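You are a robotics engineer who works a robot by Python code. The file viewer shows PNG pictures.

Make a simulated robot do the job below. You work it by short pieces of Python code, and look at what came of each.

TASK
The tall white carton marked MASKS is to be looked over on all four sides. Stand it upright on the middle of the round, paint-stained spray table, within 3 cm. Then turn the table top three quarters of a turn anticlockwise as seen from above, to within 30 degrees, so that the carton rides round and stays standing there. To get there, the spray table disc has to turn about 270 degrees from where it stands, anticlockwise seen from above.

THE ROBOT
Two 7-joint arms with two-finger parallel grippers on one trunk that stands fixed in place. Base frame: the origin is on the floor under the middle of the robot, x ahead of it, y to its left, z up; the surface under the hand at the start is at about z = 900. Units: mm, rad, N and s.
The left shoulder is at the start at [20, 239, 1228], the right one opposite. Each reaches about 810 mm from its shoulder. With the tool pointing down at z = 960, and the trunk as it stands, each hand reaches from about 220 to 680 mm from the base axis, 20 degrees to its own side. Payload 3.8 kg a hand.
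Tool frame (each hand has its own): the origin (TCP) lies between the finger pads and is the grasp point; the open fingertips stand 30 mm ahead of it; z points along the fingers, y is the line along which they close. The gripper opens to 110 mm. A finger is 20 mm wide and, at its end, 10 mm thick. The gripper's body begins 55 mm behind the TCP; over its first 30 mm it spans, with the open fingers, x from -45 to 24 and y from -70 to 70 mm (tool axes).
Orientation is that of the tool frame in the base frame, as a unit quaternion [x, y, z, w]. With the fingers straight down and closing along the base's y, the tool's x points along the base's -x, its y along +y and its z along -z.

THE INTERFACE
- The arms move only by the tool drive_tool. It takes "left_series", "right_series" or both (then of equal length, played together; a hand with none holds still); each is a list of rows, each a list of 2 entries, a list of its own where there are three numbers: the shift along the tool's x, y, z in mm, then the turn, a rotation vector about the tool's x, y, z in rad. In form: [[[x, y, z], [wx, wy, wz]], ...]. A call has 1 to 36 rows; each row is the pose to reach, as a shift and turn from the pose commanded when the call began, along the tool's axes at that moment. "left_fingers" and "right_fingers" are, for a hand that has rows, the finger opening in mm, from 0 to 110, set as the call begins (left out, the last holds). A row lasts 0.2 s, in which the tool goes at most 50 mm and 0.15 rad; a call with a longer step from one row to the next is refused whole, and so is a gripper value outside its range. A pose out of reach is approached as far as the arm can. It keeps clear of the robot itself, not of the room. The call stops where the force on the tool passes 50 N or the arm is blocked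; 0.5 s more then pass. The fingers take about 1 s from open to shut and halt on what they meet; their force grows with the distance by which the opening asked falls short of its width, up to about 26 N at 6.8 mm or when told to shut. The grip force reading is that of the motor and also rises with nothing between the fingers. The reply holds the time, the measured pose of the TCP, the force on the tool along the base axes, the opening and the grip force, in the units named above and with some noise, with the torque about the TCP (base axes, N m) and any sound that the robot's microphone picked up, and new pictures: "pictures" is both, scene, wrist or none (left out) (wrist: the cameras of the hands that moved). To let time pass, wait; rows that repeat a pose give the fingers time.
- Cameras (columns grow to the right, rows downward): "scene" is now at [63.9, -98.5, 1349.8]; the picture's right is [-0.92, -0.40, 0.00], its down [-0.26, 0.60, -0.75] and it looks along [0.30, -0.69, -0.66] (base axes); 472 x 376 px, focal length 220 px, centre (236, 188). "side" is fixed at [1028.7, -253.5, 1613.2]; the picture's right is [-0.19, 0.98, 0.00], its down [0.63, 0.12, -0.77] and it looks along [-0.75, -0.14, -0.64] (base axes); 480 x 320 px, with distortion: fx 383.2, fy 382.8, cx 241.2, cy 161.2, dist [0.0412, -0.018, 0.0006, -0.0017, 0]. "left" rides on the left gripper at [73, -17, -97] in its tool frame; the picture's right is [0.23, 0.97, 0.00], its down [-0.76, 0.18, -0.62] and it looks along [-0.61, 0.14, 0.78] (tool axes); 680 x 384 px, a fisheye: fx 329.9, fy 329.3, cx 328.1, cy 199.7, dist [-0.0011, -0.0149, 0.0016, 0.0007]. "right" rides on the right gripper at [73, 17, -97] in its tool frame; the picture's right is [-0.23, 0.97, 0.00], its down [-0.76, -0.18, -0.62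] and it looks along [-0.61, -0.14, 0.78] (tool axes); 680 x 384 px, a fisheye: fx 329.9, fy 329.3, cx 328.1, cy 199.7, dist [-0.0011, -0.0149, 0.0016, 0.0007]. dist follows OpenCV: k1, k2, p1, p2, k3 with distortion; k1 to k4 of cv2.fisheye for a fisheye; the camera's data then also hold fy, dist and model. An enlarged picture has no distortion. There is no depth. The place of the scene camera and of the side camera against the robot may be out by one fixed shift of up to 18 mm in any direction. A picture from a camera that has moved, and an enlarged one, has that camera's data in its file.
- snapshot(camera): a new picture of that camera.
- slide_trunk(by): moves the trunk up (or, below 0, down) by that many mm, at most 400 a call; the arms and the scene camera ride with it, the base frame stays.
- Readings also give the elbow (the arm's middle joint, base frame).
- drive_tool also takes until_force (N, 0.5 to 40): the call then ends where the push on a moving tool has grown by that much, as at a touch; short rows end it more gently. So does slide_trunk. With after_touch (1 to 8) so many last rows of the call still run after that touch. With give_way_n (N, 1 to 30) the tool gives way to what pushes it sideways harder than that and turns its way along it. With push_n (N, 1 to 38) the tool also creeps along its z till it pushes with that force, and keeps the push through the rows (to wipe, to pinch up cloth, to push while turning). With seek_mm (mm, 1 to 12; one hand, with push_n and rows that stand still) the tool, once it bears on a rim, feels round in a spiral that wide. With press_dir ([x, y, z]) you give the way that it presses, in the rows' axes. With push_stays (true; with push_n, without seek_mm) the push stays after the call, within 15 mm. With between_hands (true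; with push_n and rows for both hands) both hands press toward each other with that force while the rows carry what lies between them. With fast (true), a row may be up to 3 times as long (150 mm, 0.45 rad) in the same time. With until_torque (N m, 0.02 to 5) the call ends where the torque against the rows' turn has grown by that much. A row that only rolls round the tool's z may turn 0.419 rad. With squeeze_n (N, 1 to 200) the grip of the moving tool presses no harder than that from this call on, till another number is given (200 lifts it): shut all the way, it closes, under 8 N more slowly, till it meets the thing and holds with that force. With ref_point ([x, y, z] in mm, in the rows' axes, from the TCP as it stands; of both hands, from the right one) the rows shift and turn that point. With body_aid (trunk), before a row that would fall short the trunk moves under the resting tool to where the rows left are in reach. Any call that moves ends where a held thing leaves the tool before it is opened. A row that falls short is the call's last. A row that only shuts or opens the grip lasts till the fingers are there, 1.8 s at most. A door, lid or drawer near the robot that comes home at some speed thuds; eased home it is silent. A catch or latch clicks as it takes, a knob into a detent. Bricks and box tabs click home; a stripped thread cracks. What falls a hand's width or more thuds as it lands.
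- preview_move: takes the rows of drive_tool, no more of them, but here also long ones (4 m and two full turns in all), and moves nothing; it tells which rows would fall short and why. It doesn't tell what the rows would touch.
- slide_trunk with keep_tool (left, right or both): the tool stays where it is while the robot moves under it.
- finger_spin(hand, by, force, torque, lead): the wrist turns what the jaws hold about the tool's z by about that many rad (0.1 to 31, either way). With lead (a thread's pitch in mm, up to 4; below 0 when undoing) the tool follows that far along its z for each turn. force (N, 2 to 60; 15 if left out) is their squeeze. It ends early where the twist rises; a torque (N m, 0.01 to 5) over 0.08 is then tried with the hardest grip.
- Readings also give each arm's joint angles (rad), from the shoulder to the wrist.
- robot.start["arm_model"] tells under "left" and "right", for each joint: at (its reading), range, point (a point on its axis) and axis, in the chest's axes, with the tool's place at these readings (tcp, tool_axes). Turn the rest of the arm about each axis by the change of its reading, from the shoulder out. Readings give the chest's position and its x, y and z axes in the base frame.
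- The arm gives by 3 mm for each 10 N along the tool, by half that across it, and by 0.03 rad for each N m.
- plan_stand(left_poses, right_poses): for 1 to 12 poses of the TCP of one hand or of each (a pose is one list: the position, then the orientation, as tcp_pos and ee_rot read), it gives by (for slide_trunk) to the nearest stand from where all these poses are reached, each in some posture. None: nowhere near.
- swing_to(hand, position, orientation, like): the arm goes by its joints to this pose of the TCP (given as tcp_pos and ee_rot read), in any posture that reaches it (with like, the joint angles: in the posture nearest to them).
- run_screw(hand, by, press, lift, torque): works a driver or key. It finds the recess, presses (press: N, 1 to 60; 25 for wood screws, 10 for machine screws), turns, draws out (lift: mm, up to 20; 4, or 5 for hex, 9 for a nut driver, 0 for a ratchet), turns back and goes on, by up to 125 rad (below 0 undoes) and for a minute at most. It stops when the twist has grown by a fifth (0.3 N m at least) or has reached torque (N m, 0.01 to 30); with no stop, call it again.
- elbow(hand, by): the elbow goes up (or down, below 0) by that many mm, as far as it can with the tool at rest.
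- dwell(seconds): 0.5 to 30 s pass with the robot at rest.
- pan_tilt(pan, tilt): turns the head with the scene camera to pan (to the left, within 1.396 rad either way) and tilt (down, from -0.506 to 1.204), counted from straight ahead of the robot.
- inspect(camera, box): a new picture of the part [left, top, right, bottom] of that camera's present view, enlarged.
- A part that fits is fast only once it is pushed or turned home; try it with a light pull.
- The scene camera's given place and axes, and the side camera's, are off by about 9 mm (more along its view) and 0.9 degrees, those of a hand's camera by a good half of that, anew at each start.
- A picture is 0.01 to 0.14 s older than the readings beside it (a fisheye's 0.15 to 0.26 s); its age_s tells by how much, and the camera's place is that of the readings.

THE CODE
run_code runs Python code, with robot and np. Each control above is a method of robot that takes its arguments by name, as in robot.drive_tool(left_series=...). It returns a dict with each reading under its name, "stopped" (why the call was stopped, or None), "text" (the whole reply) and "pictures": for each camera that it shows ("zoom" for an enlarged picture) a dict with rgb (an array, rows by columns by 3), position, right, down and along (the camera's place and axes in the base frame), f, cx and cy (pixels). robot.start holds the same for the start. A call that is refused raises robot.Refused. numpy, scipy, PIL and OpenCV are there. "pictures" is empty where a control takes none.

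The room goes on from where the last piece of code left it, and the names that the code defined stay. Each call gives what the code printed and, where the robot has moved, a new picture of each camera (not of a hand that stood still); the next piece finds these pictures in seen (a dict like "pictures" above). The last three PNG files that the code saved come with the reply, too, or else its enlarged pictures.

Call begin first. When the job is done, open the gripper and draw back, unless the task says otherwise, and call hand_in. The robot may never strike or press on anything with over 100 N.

Request:
begin()

```text
The code runs in /workdir/runs/start0.
time: 0.0
left_tcp_pos: [418.7, -61.2, 1210.8]
left_ee_rot: [-0.001, 1.0, 0.0, 0.0]
left_ft_force: [0.2, -0.2, 0.4]
left_moment: [-0.03, -0.04, 0.02]
left_opening: 110.1
left_grasp_force: 0.1
left_joint angles: [1.681, -0.04, -1.14, 1.316, 1.573, -2.011, 1.382]
left_elbow: [338.0, 199.2, 1277.6]
right_tcp_pos: [300.3, -380.6, 1290.0]
right_ee_rot: [0.0, 1.0, 0.0, 0.0]
right_ft_force: [0.2, 0.4, 0.3]
right_moment: [0.0, 0.0, -0.02]
right_opening: 110.0
right_grasp_force: 0.0
right_joint angles: [2.705, 1.243, -2.058, 1.923, -1.026, 2.011, -2.424]
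right_elbow: [87.9, -536.5, 1338.3]
trunk travel left (down, up): [-325.0, 245.0]
chest position: [1.4, 0.1, 1228.1]
chest axes: [[1.0, 0.0, 0.0], [0.0, 1.0, 0.0], [0.0, 0.0, 1.0]]
head pan, tilt: [-1.161, 0.717]
at 0 s; pictures: scene, right, left, side
```

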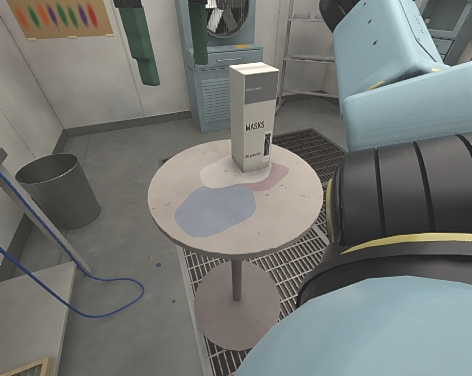

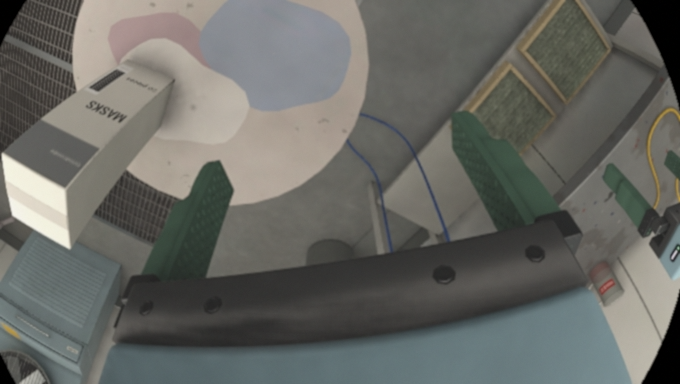

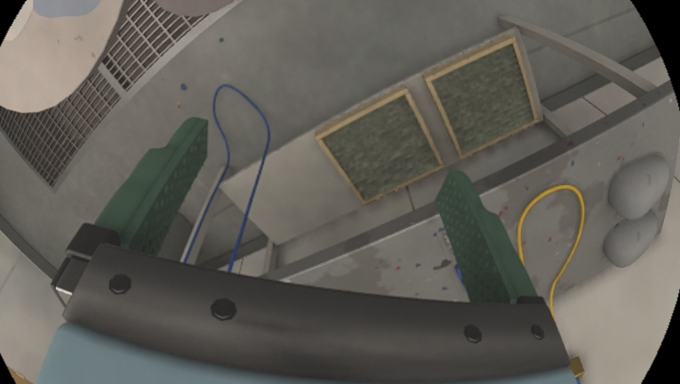

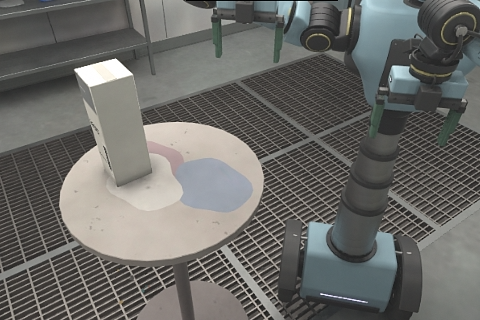

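```python
import numpy as np, cv2
from PIL import Image
print(robot.start.keys())
for k,v in robot.start['pictures'].items():
    print(k,{a:(b if a!='rgb' else b.shape) for a,b in v.items()})
print(robot.start['arm_model'])
for k,v in robot.start['pictures'].items():
    im=Image.fromarray(v['rgb']); im.resize((im.width*3,im.height*3),Image.LANCZOS).save(f's_{k}.png') if k!='left' else None
```

```text
dict_keys(['stopped', 'text', 'time', 'left_tcp_pos', 'left_ee_rot', 'left_ft_force', 'left_moment', 'left_opening', 'left_grasp_force', 'left_joint angles', 'left_elbow', 'right_tcp_pos', 'right_ee_rot', 'right_ft_force', 'right_moment', 'right_opening', 'right_grasp_force', 'right_joint angles', 'right_elbow', 'trunk travel left (down, up)', 'chest position', 'chest axes', 'head pan, tilt', 'pictures', 'arm_model'])
scene {'position': array([  63.9,  -98.5, 1349.8]), 'right': array([-0.9169, -0.399 ,  0.    ]), 'down': array([-0.2623,  0.6027, -0.7536]), 'along': array([ 0.3007, -0.691 , -0.6573]), 'f': 220.2, 'cx': 236.0, 'cy': 188.0, 'age_s': 0.026, 'rgb': (376, 472, 3)}
right {'position': array([ 228.8, -365.2, 1386.8]), 'right': array([ 2.265e-01,  9.740e-01, -3.000e-04]), 'down': array([ 0.7618, -0.1769,  0.6232]), 'along': array([ 0.607 , -0.1413, -0.782 ]), 'f': 329.9, 'cx': 328.1, 'cy': 199.7, 'fy': 329.3, 'dist': array([-0.0011, -0.0149,  0.0016,  0.0007]), 'model': 'fisheye', 'age_s': 0.191, 'rgb': (384, 680, 3)}
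left {'position': array([ 343.4,  -76.8, 1308.6]), 'right': array([-0.2287,  0.9735,  0.0012]), 'down': array([0.7608, 0.1779, 0.6242]), 'along': array([ 0.6074,  0.1436, -0.7813]), 'f': 329.9, 'cx': 328.1, 'cy': 199.7, 'fy': 329.3, 'dist': array([-0.0011, -0.0149,  0.0016,  0.0007]), 'model': 'fisheye', 'age_s': 0.196, 'rgb': (384, 680, 3)}
side {'position': array([1028.7, -253.5, 1613.2]), 'right': array([-0.1858,  0.9826,  0.    ]), 'down': array([ 0.6302,  0.1192, -0.7672]), 'along': array([-0.7538, -0.1425, -0.6414]), 'f': 383.2, 'cx': 241.2, 'cy': 161.2, 'fy': 382.8, 'dist': array([ 0.0412, -0.018 ,  0.0006, -0.0017,  0.    ]), 'model': 'radial', 'age_s': 0.023, 'rgb': (320, 480, 3)}
{'left': {'at': [1.68023, -0.04102, -1.14005, 1.31563, 1.57289, -2.0101, 1.38265], 'range': [[-1.15192, 2.96706], [-0.40143, 2.56563], [-2.56563, 2.56563], [0.03491, 2.51327], [-2.86234, 2.86234], [-2.00713, 2.00713], [-3.00197, 3.00197]], 'point': [[20.0, 169.8, 0.0], [20.0, 238.8, 0.0], [116.1, 234.8, 10.6], [337.8, 198.7, 47.4], [383.0, 119.7, 87.9], [417.6, -60.2, 174.0], [417.6, -60.2, 119.0]], 'axis': [[0.0, -1.0, 0.0], [-0.1093, 0.0, 0.994], [-0.9932, 0.041, -0.1092], [0.0823, -0.4172, -0.9051], [-0.1706, 0.8889, -0.4252], [-0.9821, -0.1886, -0.0001], [-0.0001, -0.0001, 1.0]], 'slides': [False, False, False, False, False, False, False], 'tcp': [417.6, -60.2, -16.0], 'tool_axes': [[-1.0, -0.0016, -0.0001], [-0.0016, 1.0, 0.0001], [0.0001, 0.0001, -1.0]]}, 'right': {'at': [2.70596, 1.24267, -2.05757, 1.92405, -1.0266, 2.00992, -2.42426], 'range': [[-1.15192, 2.96706], [-0.40143, 2.56563], [-2.56563, 2.56563], [0.03491, 2.51327], [-2.86234, 2.86234], [-2.00713, 2.00713], [-3.00197, 3.00197]], 'point': [[20.0, -169.8, 0.0], [20.0, -238.8, 0.0], [33.2, -330.4, 28.3], [86.8, -535.6, 110.8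], [163.5, -502.3, 165.2], [301.6, -381.9, 251.2], [301.6, -381.9, 196.2]], 'axis': [[0.0, -1.0, 0.0], [0.9066, 0.0, -0.422], [0.136, -0.9466, 0.2922], [-0.6144, 0.1508, 0.7745], [0.6821, 0.5948, 0.4254], [-0.6573, 0.7536, 0.0003], [0.0, 0.0003, -1.0]], 'slides': [False, False, False, False, False, False, False], 'tcp': [301.6, -381.9, 61.2], 'tool_axes': [[-1.0, 0.0001, 0.0], [0.0001, 1.0, 0.0003], [0.0, 0.0003, -1.0]]}}
at 0 s; pictures: s_scene.png, s_side.png
```

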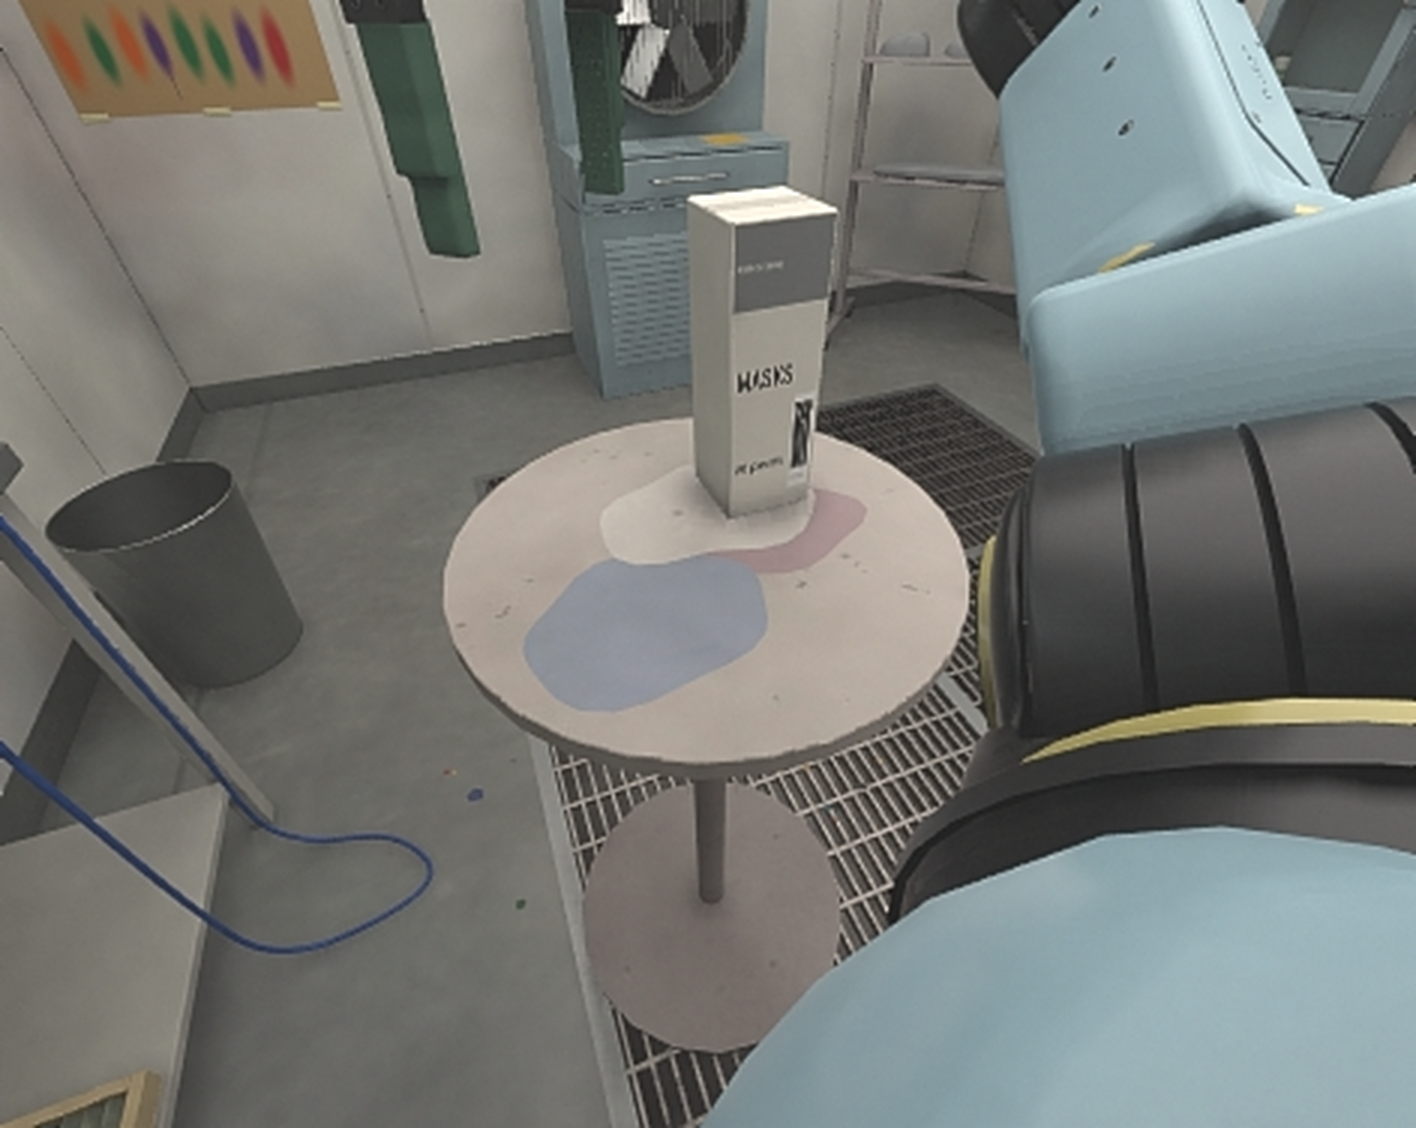

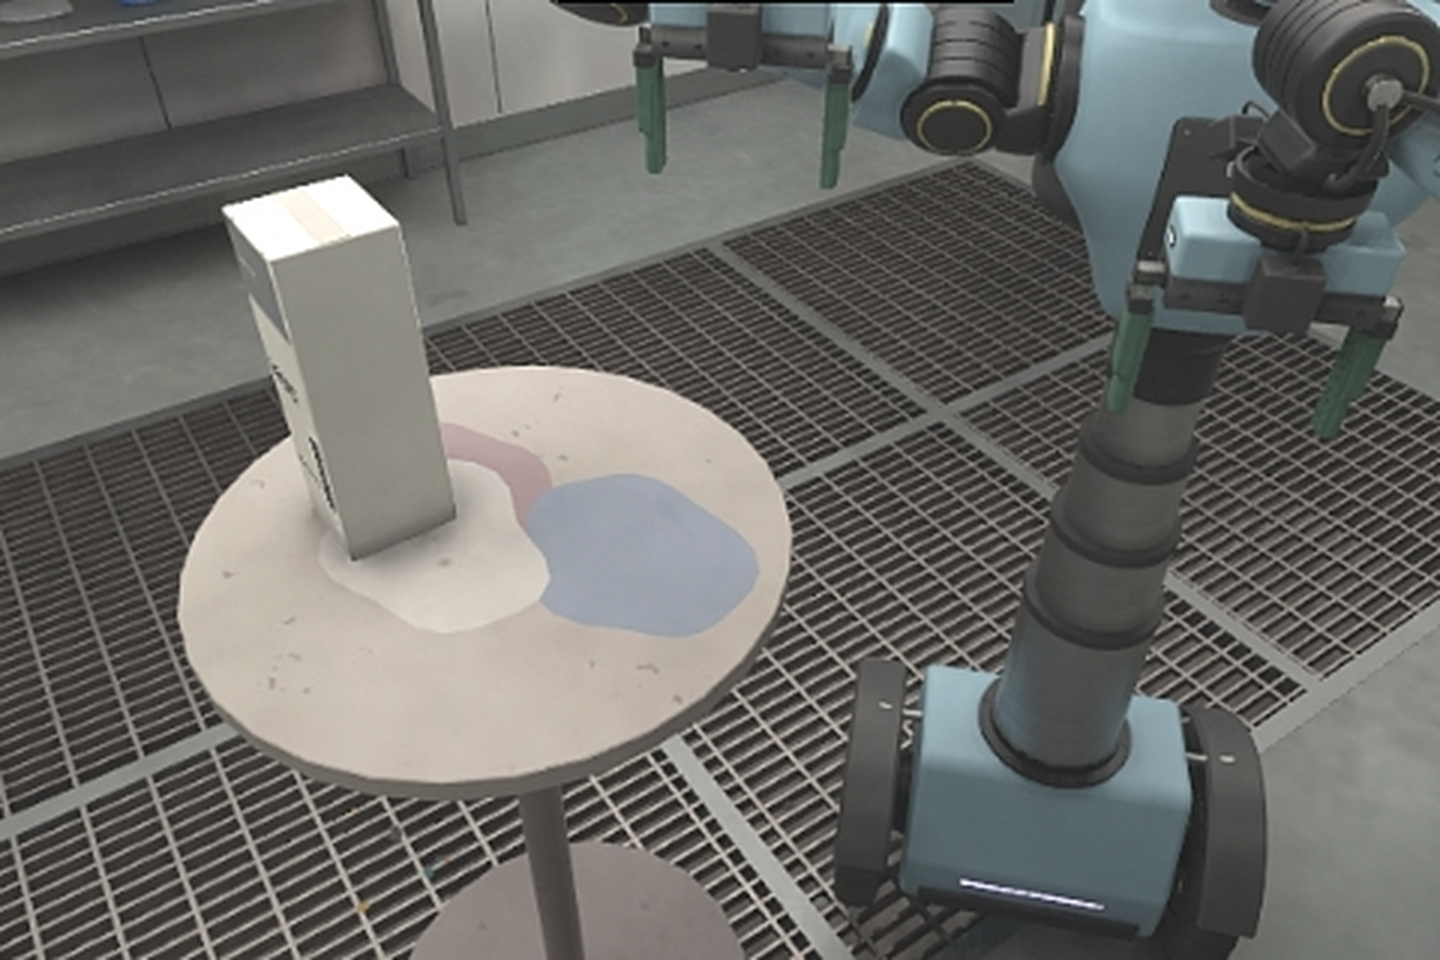

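```python
from scipy.spatial.transform import Rotation as Rot
from scipy.optimize import least_squares
np.set_printoptions(precision=2,suppress=True,linewidth=150)
P0=robot.start['pictures']
def KD(c):
    K=np.array([[c['f'],0,c['cx']],[0,c.get('fy',c['f']),c['cy']],[0,0,1.]])
    return K,c.get('dist'),c.get('model')
def ray(c,u,v):
    K,D,m=KD(c)
    p=np.array([[[u,v]]],float)
    if m=='fisheye': n=cv2.fisheye.undistortPoints(p,K,np.array(D,float))[0,0]
    elif m is not None: n=cv2.undistortPoints(p,K,np.array(D,float))[0,0]
    else: n=[(u-K[0,2])/K[0,0],(v-K[1,2])/K[1,1]]
    d=n[0]*np.array(c['right'])+n[1]*np.array(c['down'])+np.array(c['along'])
    return np.array(c['position'],float),d/np.linalg.norm(d)
def proj(c,X):
    X=np.atleast_2d(X).astype(float)-c['position']
    Y=np.stack([X@c['right'],X@c['down'],X@c['along']],1)
    K,D,m=KD(c)
    if m=='fisheye':
        r=np.hypot(Y[:,0],Y[:,1]); th=np.arctan2(r,Y[:,2])
        td=th*(1+D[0]*th**2+D[1]*th**4+D[2]*th**6+D[3]*th**8)
        s=td/np.maximum(r,1e-9)
        return np.stack([K[0,0]*Y[:,0]*s+K[0,2],K[1,1]*Y[:,1]*s+K[1,2]],1)
    return cv2.projectPoints(Y,np.zeros(3),np.zeros(3),K,np.array(D,float) if m else np.zeros(5))[0][:,0]
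def onz(c,u,v,z):
    o,d=ray(c,u,v); return o+d*(z-o[2])/d[2]
def tri(obs):
    A=np.zeros((3,3));b=np.zeros(3);R=[]
    for c,u,v in obs:
        o,d=ray(c,u,v);M=np.eye(3)-np.outer(d,d);A+=M;b+=M@o;R.append((o,M))
    X=np.linalg.solve(A,b)
    return X,[round(float(np.linalg.norm(M@(X-o))),1) for o,M in R]
def up(u,v,s=3): return ((u+.5)/s-.5,(v+.5)/s-.5)
sc,sd,rc=P0['scene'],P0['side'],P0['right']
def circ(P):
    P=np.array(P)[:,:2]
    r=least_squares(lambda x:np.linalg.norm(P-x[:2],axis=1)-x[2],[*P.mean(0),250]);return r.x,np.abs(r.fun).max()
rs=[(444,590),(470,515),(560,447),(660,420),(860,450),(940,515),(969,590),(940,668),(860,730),(700,764),(560,738),(480,675)]
rd=[(180,605),(210,510),(260,458),(450,373),(530,366),(680,398),(765,465),(792,540),(765,630),(690,715),(560,768),(420,782),(290,752),(210,690)]
rr=[(73,60),(80,10),(369,60),(360,115),(325,170),(260,201),(180,198),(130,175)]
for z in (860,880,900,920):
    print(z,circ([onz(sc,*up(*p),z) for p in rs]),circ([onz(sd,*up(*p),z) for p in rd]),circ([onz(rc,*p,z) for p in rr]))
print('scene top',[onz(sc,*up(*p),1180) for p in [(689,199),(736,223),(837,210),(783,187)]])
print('side top',[onz(sd,*up(*p),1180) for p in [(223,210),(271,261),(399,224),(347,177)]])
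print('scene bot',[onz(sc,*up(*p),900) for p in [(696,476),(728,517),(808,499)]])
print('side bot',[onz(sd,*up(*p),900) for p in [(353,559),(456,517)]])
a=robot.inspect(camera='scene',box=[200,45,310,195]); Image.fromarray(a['pictures']['zoom']['rgb']).save('z1.png')
a=robot.inspect(camera='side',box=[50,45,280,280]); Image.fromarray(a['pictures']['zoom']['rgb']).save('z2.png')
im=Image.fromarray(rc['rgb']); im.resize((im.width*2,im.height*2),Image.LANCZOS).save('z3.png')
```

```text
860 (array([ 308.52, -651.55,  296.24]), np.float64(2.912181738035315)) (array([ 257.2 , -624.31,  287.09]), np.float64(6.699298078883942)) (array([ 325.51, -614.14,  287.36]), np.float64(5.331374220764815))
880 (array([ 298.53, -628.97,  284.14]), np.float64(2.793268645346359)) (array([ 277.68, -614.46,  279.47]), np.float64(6.5214091246327826)) (array([ 321.84, -604.69,  276.45]), np.float64(5.128968217728243))
900 (array([ 288.54, -606.39,  272.05]), np.float64(2.674355545280264)) (array([ 298.17, -604.62,  271.84]), np.float64(6.343520165758719)) (array([ 318.17, -595.23,  265.54]), np.float64(4.926562201125421))
920 (array([ 278.56, -583.8 ,  259.95]), np.float64(2.5554424463857117)) (array([ 318.65, -594.77,  264.22]), np.float64(6.165631219358943)) (array([ 314.5 , -585.78,  254.63]), np.float64(4.724156214457082))
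scene top [array([ 399.42, -815.76, 1180.  ]), array([ 317.51, -746.38, 1180.  ]), array([ 241.56, -833.49, 1180.  ]), array([ 325.32, -910.05, 1180.  ])]
side top [array([ 253.21, -814.02, 1180.  ]), array([ 323.41, -736.4 , 1180.  ]), array([ 248.08, -666.03, 1180.  ]), array([ 175.99, -743.05, 1180.  ])]
scene bot [array([ 350.47, -717.11,  900.  ]), array([ 282.91, -655.59,  900.  ]), array([ 210.35, -725.28,  900.  ])]
side bot [array([ 353.97, -718.68,  900.  ]), array([ 283.36, -649.33,  900.  ])]
at 0 s; pictures: z1.png, z2.png, z3.png
```

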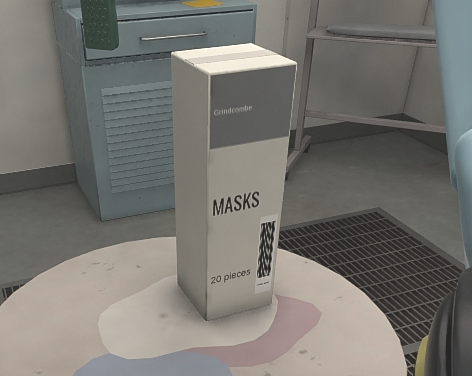

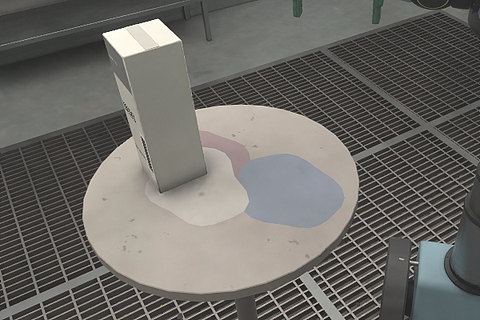

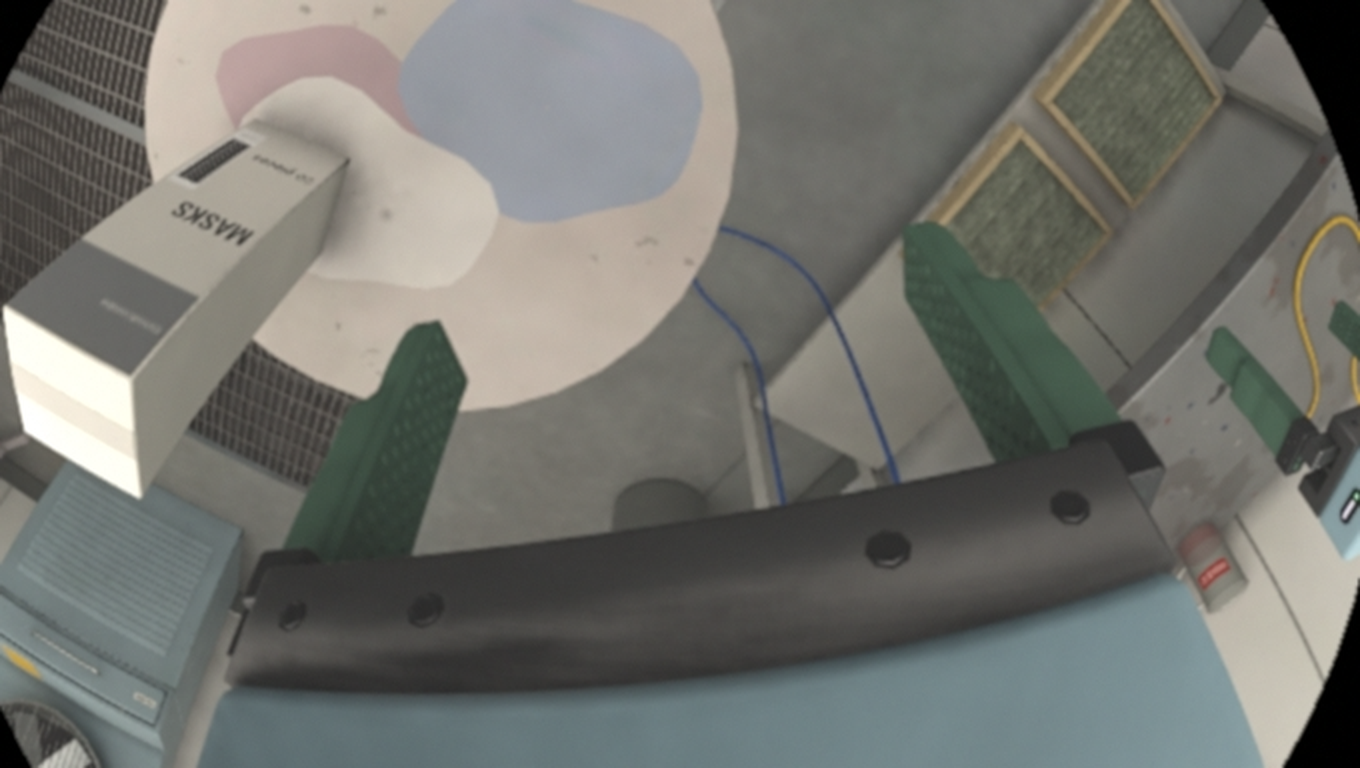

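```python
S={'A':(689,199),'B':(736,223),'C':(837,210),'D':(783,187)}
Sd={'A':(271,261),'B':(399,224),'C':(347,177),'D':(223,210)}
Rr={'A':(140,497),'B':(133,376),'C':(4,308),'D':(22,432)}
T={}
for k in S:
    T[k],e=tri([(sc,*up(*S[k])),(sd,*up(*Sd[k])),(rc,*up(*Rr[k],2))]);print(k,T[k],e, tri([(sc,*up(*S[k])),(sd,*up(*Sd[k]))]), tri([(rc,*up(*Rr[k],2)),(sd,*up(*Sd[k]))]))
for a,b in ('AB','BC','CD','DA'):
    d=T[b]-T[a];print(a,b,np.linalg.norm(d),np.degrees(np.arctan2(d[1],d[0])))
print(tri([(sc,*up(728,517)),(sd,*up(456,517)),(rc,*up(348,160,2))]))
print(tri([(sc,*up(678,513)),(sd,*up(445,562)),(rc,*up(386,214,2))]))
print(tri([(sc,*up(460,625)),(sd,*up(677,699)),(rc,*up(689,261,2))]))
```

```text
A [ 364.53 -706.34 1202.37] [14.9, 3.4, 16.7] (array([ 353.84, -715.91, 1201.29]), [2.4, 2.4]) (array([ 375.37, -697.76, 1205.52]), [7.0, 7.0])
B [ 293.28 -640.19 1202.48] [16.6, 3.2, 18.4] (array([ 281.06, -649.27, 1202.01]), [3.5, 3.5]) (array([ 305.98, -631.38, 1205.65]), [7.6, 7.6])
C [ 228.42 -713.4  1202.56] [16.0, 3.7, 18.6] (array([ 215.4 , -720.76, 1203.16]), [3.0, 3.0]) (array([ 243.05, -701.65, 1207.19]), [7.3, 7.3])
D [ 299.16 -780.99 1202.78] [15.0, 2.6, 16.7] (array([ 287.6 , -789.36, 1202.39]), [2.9, 2.9]) (array([ 311.17, -770.17, 1206.37]), [6.2, 6.2])
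A B 97.23218419307307 137.12392191396393
B C 97.81634369583759 -131.53733122821328
C D 97.83673235645283 -43.693731913718715
D A 99.22842407115417 48.786952072367185
(array([ 293.21, -643.08,  906.78]), [14.2, 2.5, 15.6])
(array([ 349.21, -631.69,  904.28]), [13.9, 2.8, 15.3])
(array([ 459.62, -398.22,  901.91]), [9.5, 1.3, 10.0])
at 0 s; pictures: none, as the robot has not moved
```

```python
last=robot.start
def pose(r=None,h='right'):
    r=r or last
    return np.array(r[h+'_tcp_pos'],float),Rot.from_quat(r[h+'_ee_rot'])
def show(r,h='right'):
    p,R=pose(r,h)
    print('t',r['time'],'stop',r['stopped'],'p',p,'z',R.as_matrix()[:,2].round(3),'y',R.as_matrix()[:,1].round(3),'F',r[h+'_ft_force'],'M',r[h+'_moment'],'open',r[h+'_opening'],'g',r[h+'_grasp_force'],'q',r[h+'_joint angles'],'el',r[h+'_elbow'])
def down(yaw):  # fingers down, whole tool turned by yaw (deg) about base z from the start orientation
    return Rot.from_euler('z',yaw,degrees=True)*Rot.from_quat([0,1,0,0])
def rows_from(poses,p0,R0):
    return [[R0.inv().apply(p-p0).tolist(),(R0.inv()*R).as_rotvec().tolist()] for p,R in poses]
def line(p0,R0,p1,R1,step=30,astep=0.1,nmin=1):
    rv=(R0.inv()*R1).as_rotvec()
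    n=max(nmin,int(np.ceil(max(np.linalg.norm(p1-p0)/step,np.linalg.norm(rv)/astep))))
    return [(p0+(p1-p0)*i/n,R0*Rot.from_rotvec(rv*i/n)) for i in range(1,n+1)]
def go(p1,R1=None,step=30,astep=0.1,hold=1,prev=False,h='right',**kw):
    global last
    p0,R0=pose(h=h); R1=R0 if R1 is None else R1
    L=line(p0,R0,np.array(p1,float),R1,step,astep); L+= [L[-1]]*hold
    rows=rows_from(L,p0,R0)
    if prev:
        print(robot.preview_move(**{h+'_series':rows})['text']);return
    last=robot.drive_tool(**{h+'_series':rows},**kw); show(last,h); return last
def save(c,name,s=2):
    im=Image.fromarray(c['rgb']); im.resize((im.width*s,im.height*s),Image.LANCZOS).save(name)
last=robot.slide_trunk(by=150); show(last); print(last['text'])
go([270,-560,1400],down(-45),prev=True)
go([270,-560,1400],down(45),prev=True)
```

```text
t 2.4 stop None p [ 301.3 -381.6 1439.8] z [ 0.  0. -1.] y [0. 1. 0.] F [-0.1, -0.1, -0.4] M [-0.04, 0.03, 0.01] open 110.0 g 0.0 q [2.707, 1.243, -2.058, 1.923, -1.026, 2.011, -2.424] el [86.8, -533.2, 1486.1]
time: 2.4
left_tcp_pos: [418.3, -60.7, 1360.7]
left_ee_rot: [-0.001, 1.0, 0.0, 0.0]
left_ft_force: [0.4, -0.8, -0.2]
left_moment: [-0.02, -0.02, 0.0]
left_opening: 110.1
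left_grasp_force: 0.1
left_joint angles: [1.681, -0.04, -1.143, 1.316, 1.574, -2.009, 1.382]
left_elbow: [337.0, 200.6, 1425.3]
right_tcp_pos: [301.3, -381.6, 1439.8]
right_ee_rot: [0.0, 1.0, 0.0, 0.0]
right_ft_force: [-0.1, -0.1, -0.4]
right_moment: [-0.04, 0.03, 0.01]
right_opening: 110.0
right_grasp_force: 0.0
right_joint angles: [2.707, 1.243, -2.058, 1.923, -1.026, 2.011, -2.424]
right_elbow: [86.8, -533.2, 1486.1]
trunk travel left (down, up): [-475.0, 95.0]
chest position: [0.3, -0.7, 1377.5]
chest axes: [[1.0, 0.0, -0.0002], [0.0, 1.0, 0.0001], [0.0002, -0.0001, 1.0]]
head pan, tilt: [-1.161, 0.717]
right hand would fall short: row 2, 3, 4, 5, 6, 7, 8, 9 (row 2: joint 1, 6 at its end (1 is at the shoulder); short by 5.0 mm and 0.017 rad; another posture of the arm reaches the last pose; with body_aid the robot looks for a place from which the rows are in reach)
right hand would fall short: row 2, 3, 4, 5, 6, 7, 8, 9 (row 2: joint 1, 6 at its end (1 is at the shoulder); short by 5.0 mm and 0.017 rad; another posture of the arm reaches the last pose; with body_aid the robot looks for a place from which the rows are in reach)
at 2 s; pictures: scene, right, left, side
```

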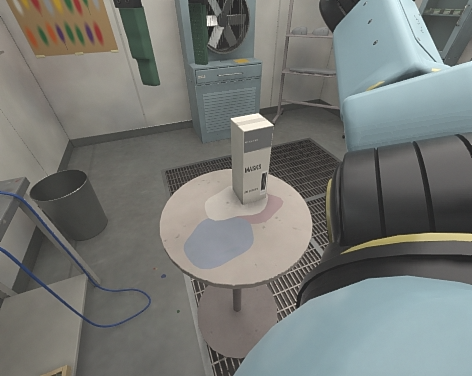

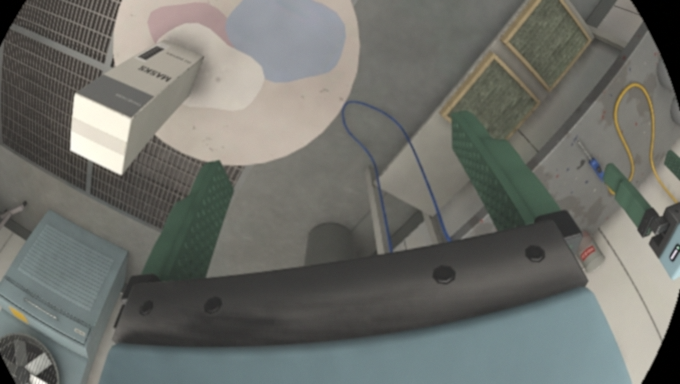

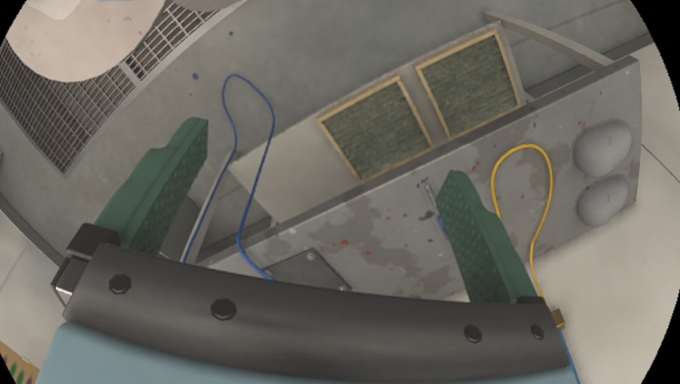

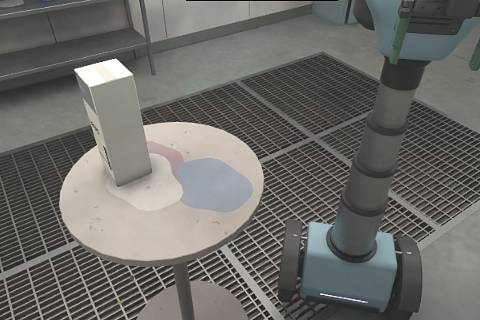

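```python
V=[dict(P0),dict(seen)]
AM=robot.start['arm_model']['right']
q0=np.array(AM['at']);RNG=np.array(AM['range']);PT=np.array(AM['point']);AX=np.array(AM['axis']);AX/=np.linalg.norm(AX,axis=1)[:,None]
TA=np.array(AM['tool_axes']).T
def rodr(a,t):
    K=np.array([[0,-a[2],a[1]],[a[2],0,-a[0]],[-a[1],a[0],0]]);return np.eye(3)+np.sin(t)*K+(1-np.cos(t))*K@K
def fk(q,cz=None,full=False):
    ch=np.array([0,0,last['chest position'][2] if cz is None else cz])
    R=np.eye(3);t=np.zeros(3);pts=[]
    for i in range(7):
        pts.append(R@PT[i]+t+ch)
        Ri=rodr(AX[i],q[i]-q0[i]);t=t+R@(PT[i]-Ri@PT[i]);R=R@Ri
    p=R@np.array(AM['tcp'])+t+ch
    return (p,R@TA,np.array(pts)) if full else (p,R@TA)
def ik(p,R,qi,cz=None,wm=0.5):
    Rm=R.as_matrix();mid=RNG.mean(1);hw=(RNG[:,1]-RNG[:,0])/2
    def f(q):
        a,B=fk(q,cz)
        return np.r_[(a-p),300*Rot.from_matrix(B@Rm.T).as_rotvec(),wm*((q-mid)/hw)**3]
    r=least_squares(f,np.clip(qi,RNG[:,0]+.02,RNG[:,1]-.02),bounds=(RNG[:,0]+.01,RNG[:,1]-.01),max_nfev=60)
    return r.x,np.linalg.norm(r.fun[:6]),np.min(np.minimum(r.x-RNG[:,0],RNG[:,1]-r.x))
print(fk(last['right_joint angles']))
rng=np.random.default_rng(0)
def sols(p,R,cz=None,n=12):
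    out=[]
    for i in range(n):
        q,e,m=ik(np.array(p,float),R,np.array(last['right_joint angles']) if i==0 else rng.uniform(RNG[:,0],RNG[:,1]),cz)
        if e<2 and not any(np.abs(q-o[0]).max()<0.4 for o in out): out.append((q,m,i))
    return out
for yaw in (-43,-133,47):
  for p in ([300,-712,1175],[300,-600,1175],[300,-712,1300]):
    print(yaw,p)
    for q,m,i in sols(p,down(yaw),n=6): print('   ',i,q,round(m,2),fk(q,full=True)[2][3])
```

```text
(array([ 301.43, -382.19, 1438.98]), array([[-1.,  0., -0.],
       [ 0.,  1.,  0.],
       [ 0.,  0., -1.]]))
-43 [300, -712, 1175]
    0 [ 0.89  1.6  -0.96  1.17 -1.52  1.51 -2.82] 0.18 [  41.86 -561.81 1381.49]
    2 [ 1.8   0.51  1.83  1.17 -1.91 -1.32 -0.86] 0.69 [ 282.79 -420.48 1430.03]
    4 [-0.71  2.31 -0.72  1.17  0.01  0.94  2.85] 0.15 [ 169.97 -489.57 1516.96]
-43 [300, -600, 1175]
    0 [ 1.43  1.71 -1.48  1.69 -1.56  1.51 -2.42] 0.5 [   3.82 -562.13 1382.42]
    1 [-0.6   1.34  0.76  1.69 -1.75  1.74 -2.44] 0.27 [   7.29 -557.3  1320.78]
    2 [ 0.33  1.85 -0.66  1.69 -1.33  1.24 -2.45] 0.55 [  18.2  -553.45 1453.77]
    3 [ 1.6   0.11  1.64  1.69 -1.6  -1.5  -1.04] 0.51 [ 337.04 -303.88 1386.18]
-43 [300, -712, 1300]
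    0 [ 1.78  1.52 -1.38  1.09 -1.75  1.92 -2.86] 0.08 [  62.07 -559.5  1392.01]
    1 [-0.04  1.92 -0.17  1.09  1.98 -1.56  0.24] 0.45 [  53.17 -543.16 1482.8 ]
    2 [2.02 0.48 1.64 1.09 1.09 1.51 2.35] 0.49 [ 265.74 -414.85 1493.45]
    4 [ 1.5   1.52 -1.08  1.09  1.36 -1.94  0.28] 0.07 [  63.63 -559.43 1388.36]
-133 [300, -712, 1175]
    0 [ 0.92  1.6  -0.99  1.17 -1.53  1.51 -1.25] 0.49 [  41.87 -561.81 1381.17]
    1 [ 1.98  0.57  2.01  1.17  0.94  1.16 -2.34] 0.56 [ 261.27 -434.31 1469.1 ]
    2 [ 2.58  0.95  2.56  1.17  2.8  -0.97  1.48] 0.01 [ 133.89 -510.78 1511.23]
    3 [-0.64  2.25 -0.65  1.17 -0.17  0.95 -1.76] 0.31 [ 151.92 -500.24 1515.59]
    5 [ 1.38  0.49  1.43  1.17  1.82  1.71 -2.45] 0.3 [ 287.44 -415.15 1330.61]
-133 [300, -600, 1175]
    0 [ 1.41  1.71 -1.47  1.69 -1.56  1.51 -0.85] 0.5 [   3.87 -562.12 1382.92]
    1 [ 2.05  0.23  2.01  1.68  1.1   1.03 -2.49] 0.51 [ 299.73 -337.08 1507.56]
    3 [-0.45  2.43 -0.67  1.68 -0.31  0.68 -1.49] 0.13 [ 141.58 -462.12 1577.94]
    4 [ 1.76  0.13  1.77  1.68 -1.73 -1.33  0.54] 0.53 [ 331.47 -309.77 1430.17]
-133 [300, -712, 1300]
    0 [ 1.76  1.52 -1.36  1.09 -1.75  1.93 -1.29] 0.08 [  62.21 -559.49 1391.77]
    1 [ 2.32  0.55  1.97  1.09  0.59  1.3  -2.17] 0.6 [ 218.92 -429.84 1547.08]
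    2 [-0.05  1.93 -0.19  1.09 -1.14  1.54 -1.33] 0.46 [  53.95 -542.03 1485.79]
    4 [-0.2   1.66  0.45  1.09  1.54 -1.83  1.86] 0.18 [  54.64 -558.6  1414.3 ]
    5 [-0.73  2.56 -1.07  1.09 -2.73 -1.25  1.06] 0.01 [ 199.49 -438.67 1558.23]
47 [300, -712, 1175]
    0 [-0.89  2.44 -0.88  1.17 -2.72 -0.98 -2.09] 0.13 [ 211.49 -464.74 1508.3 ]
    1 [-0.26  1.91 -0.35  1.17 -0.98  1.17  1.78] 0.66 [  71.91 -546.2  1464.88]
    2 [ 1.55  0.48  1.59  1.17 -1.56 -1.55 -2.47] 0.46 [ 292.85 -412.98 1371.27]
    3 [1.77 0.5  1.81 1.17 1.27 1.34 0.71] 0.67 [ 284.59 -419.3  1424.77]
    5 [ 0.02  1.71 -0.29  1.17  1.81 -1.38 -1.27] 0.63 [  47.47 -559.31 1414.2 ]
47 [300, -600, 1175]
    1 [ 2.8   0.81  2.52  1.69  2.58 -0.74 -1.31] 0.04 [ 113.52 -483.45 1567.84]
    2 [ 0.82  1.75 -0.99  1.69  1.67 -1.4  -0.85] 0.6 [   7.16 -560.5  1411.75]
    5 [2.34 0.4  2.24 1.68 0.62 0.76 0.94] 0.33 [ 240.84 -384.65 1564.01]
47 [300, -712, 1300]
    0 [-0.73  2.56 -1.07  1.09 -2.73 -1.25 -2.08] 0.01 [ 199.32 -438.69 1558.38]
    1 [1.95 0.48 1.57 1.09 1.19 1.57 0.75] 0.43 [ 272.74 -414.34 1478.18]
    5 [ 1.7   1.52 -1.3   1.09  1.38 -1.93 -1.29] 0.08 [  62.38 -559.5  1391.08]
at 2 s; pictures: none, as the robot has not moved
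```

```python
go([290,-400,1310],down(-20),prev=True)
go([290,-400,1310],down(-20),pictures='both'); V.append(last['pictures'])
go([250,-560,1310],down(-60),prev=True)
```

```text
every row is in reach
t 3.8 stop None p [ 291.8 -401.  1309.1] z [-0.01 -0.   -1.  ] y [ 0.34  0.94 -0.01] F [0.8, 0.1, -0.2] M [0.01, -0.01, 0.0] open 110.0 g 0.2 q [2.534, 1.517, -2.128, 2.185, -1.292, 1.876, -2.096] el [56.5, -558.0, 1404.4]
every row is in reach
at 4 s; pictures: scene, right, side
```

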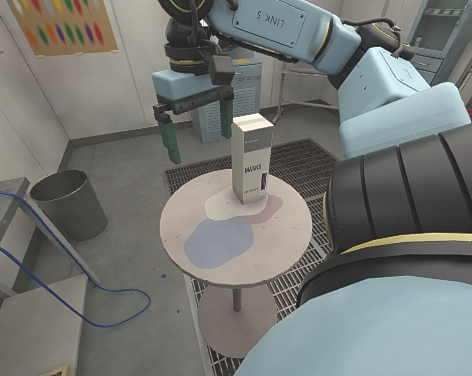

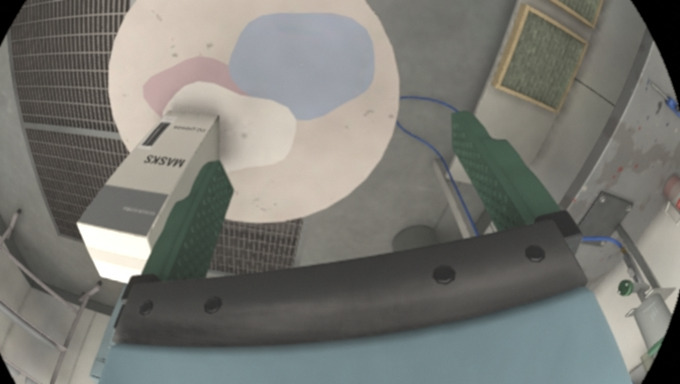

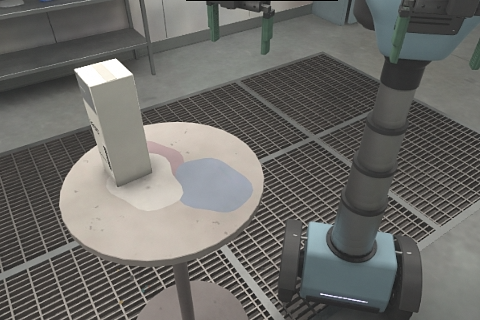

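```python
W=[]  # (reading, picture)
def grab(name=None):
    global last
    robot.dwell(seconds=0.5)
    r=robot.snapshot(camera='right'); c=r['pictures']['right']
    if 'right_tcp_pos' in r: last=r
    W.append((last,c))
    if name: save(c,name)
    return c
go([240,-560,1310],down(-65)); grab('a.png'); print(last.keys())
go([330,-600,1310],down(-133),prev=True)
go([300,-690,1290],down(-133),prev=True)
```

```text
t 6.0 stop None p [ 239.5 -559.9 1308.4] z [ 0.    0.01 -1.  ] y [0.91 0.42 0.01] F [-0.2, -0.3, 0.2] M [-0.03, 0.0, -0.02] open 110.0 g 0.0 q [1.93, 1.822, -1.464, 1.913, -1.492, 2.023, -1.906] el [-31.7, -560.8, 1364.9]
dict_keys(['stopped', 'text', 'time', 'left_tcp_pos', 'left_ee_rot', 'left_ft_force', 'left_moment', 'left_opening', 'left_grasp_force', 'left_joint angles', 'left_elbow', 'right_tcp_pos', 'right_ee_rot', 'right_ft_force', 'right_moment', 'right_opening', 'right_grasp_force', 'right_joint angles', 'right_elbow', "right joints allow a turn about the tool's z of", 'trunk travel left (down, up)', 'chest position', 'chest axes', 'head pan, tilt', 'pictures'])
every row is in reach
every row is in reach
at 6 s; pictures: scene, right, side, a.png
```

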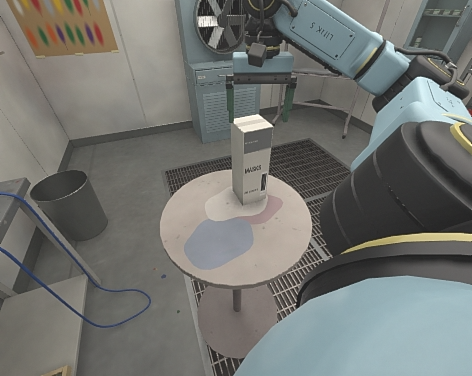

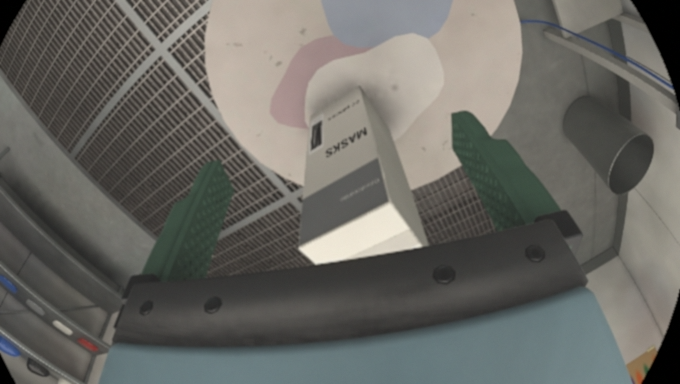

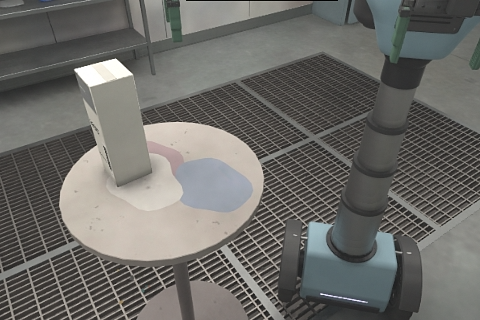

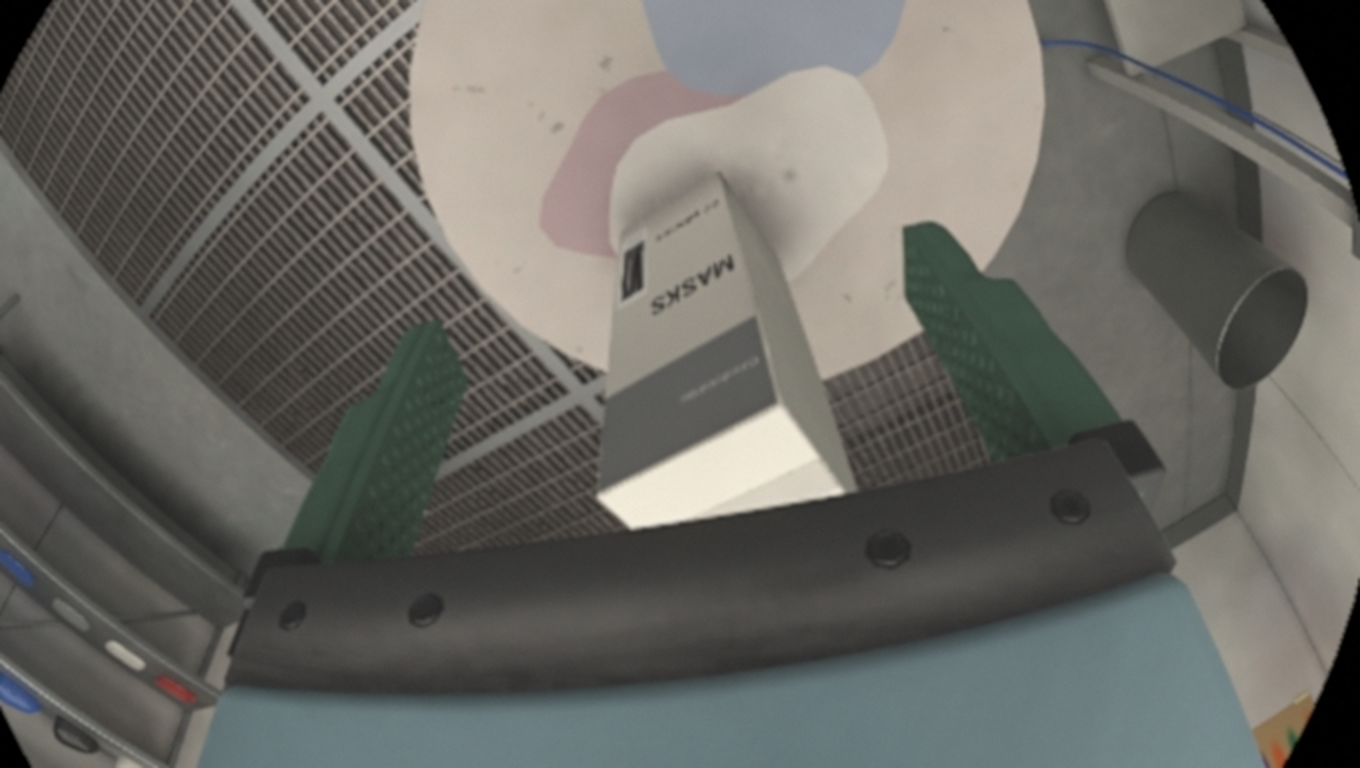

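```python
go([300,-705,1290],down(-60)); grab('b.png')
go([300,-705,1290],down(-133)); grab('c.png')
go([330,-690,1290],down(-200)); grab('d.png')
```

```text
t 8.2 stop None p [ 298.  -703.5 1290.5] z [ 0. -0. -1.] y [0.86 0.5  0.  ] F [0.3, 0.0, 0.0] M [-0.01, -0.01, -0.01] open 110.0 g 0.0 q [1.81, 1.555, -1.457, 1.155, -1.717, 1.892, -2.52] el [53.5, -558.4, 1388.2]
t 11.8 stop None p [ 300.7 -705.3 1290.5] z [-0.  0. -1.] y [ 0.72 -0.69 -0.  ] F [-0.3, 0.9, 0.1] M [0.0, -0.01, 0.0] open 110.0 g 0.1 q [1.74, 1.541, -1.384, 1.131, -1.726, 1.899, -1.246] el [56.3, -557.7, 1391.1]
t 14.9 stop None p [ 331.1 -690.7 1291.8] z [ 0.  0. -1.] y [-0.34 -0.94 -0.  ] F [0.4, 0.0, 0.4] M [-0.02, 0.02, 0.0] open 110.0 g 0.0 q [1.677, 1.475, -1.323, 1.108, -1.717, 1.888, -0.044] el [76.8, -558.7, 1392.4]
at 15 s; pictures: scene, right, side, b.png, c.png, d.png
```

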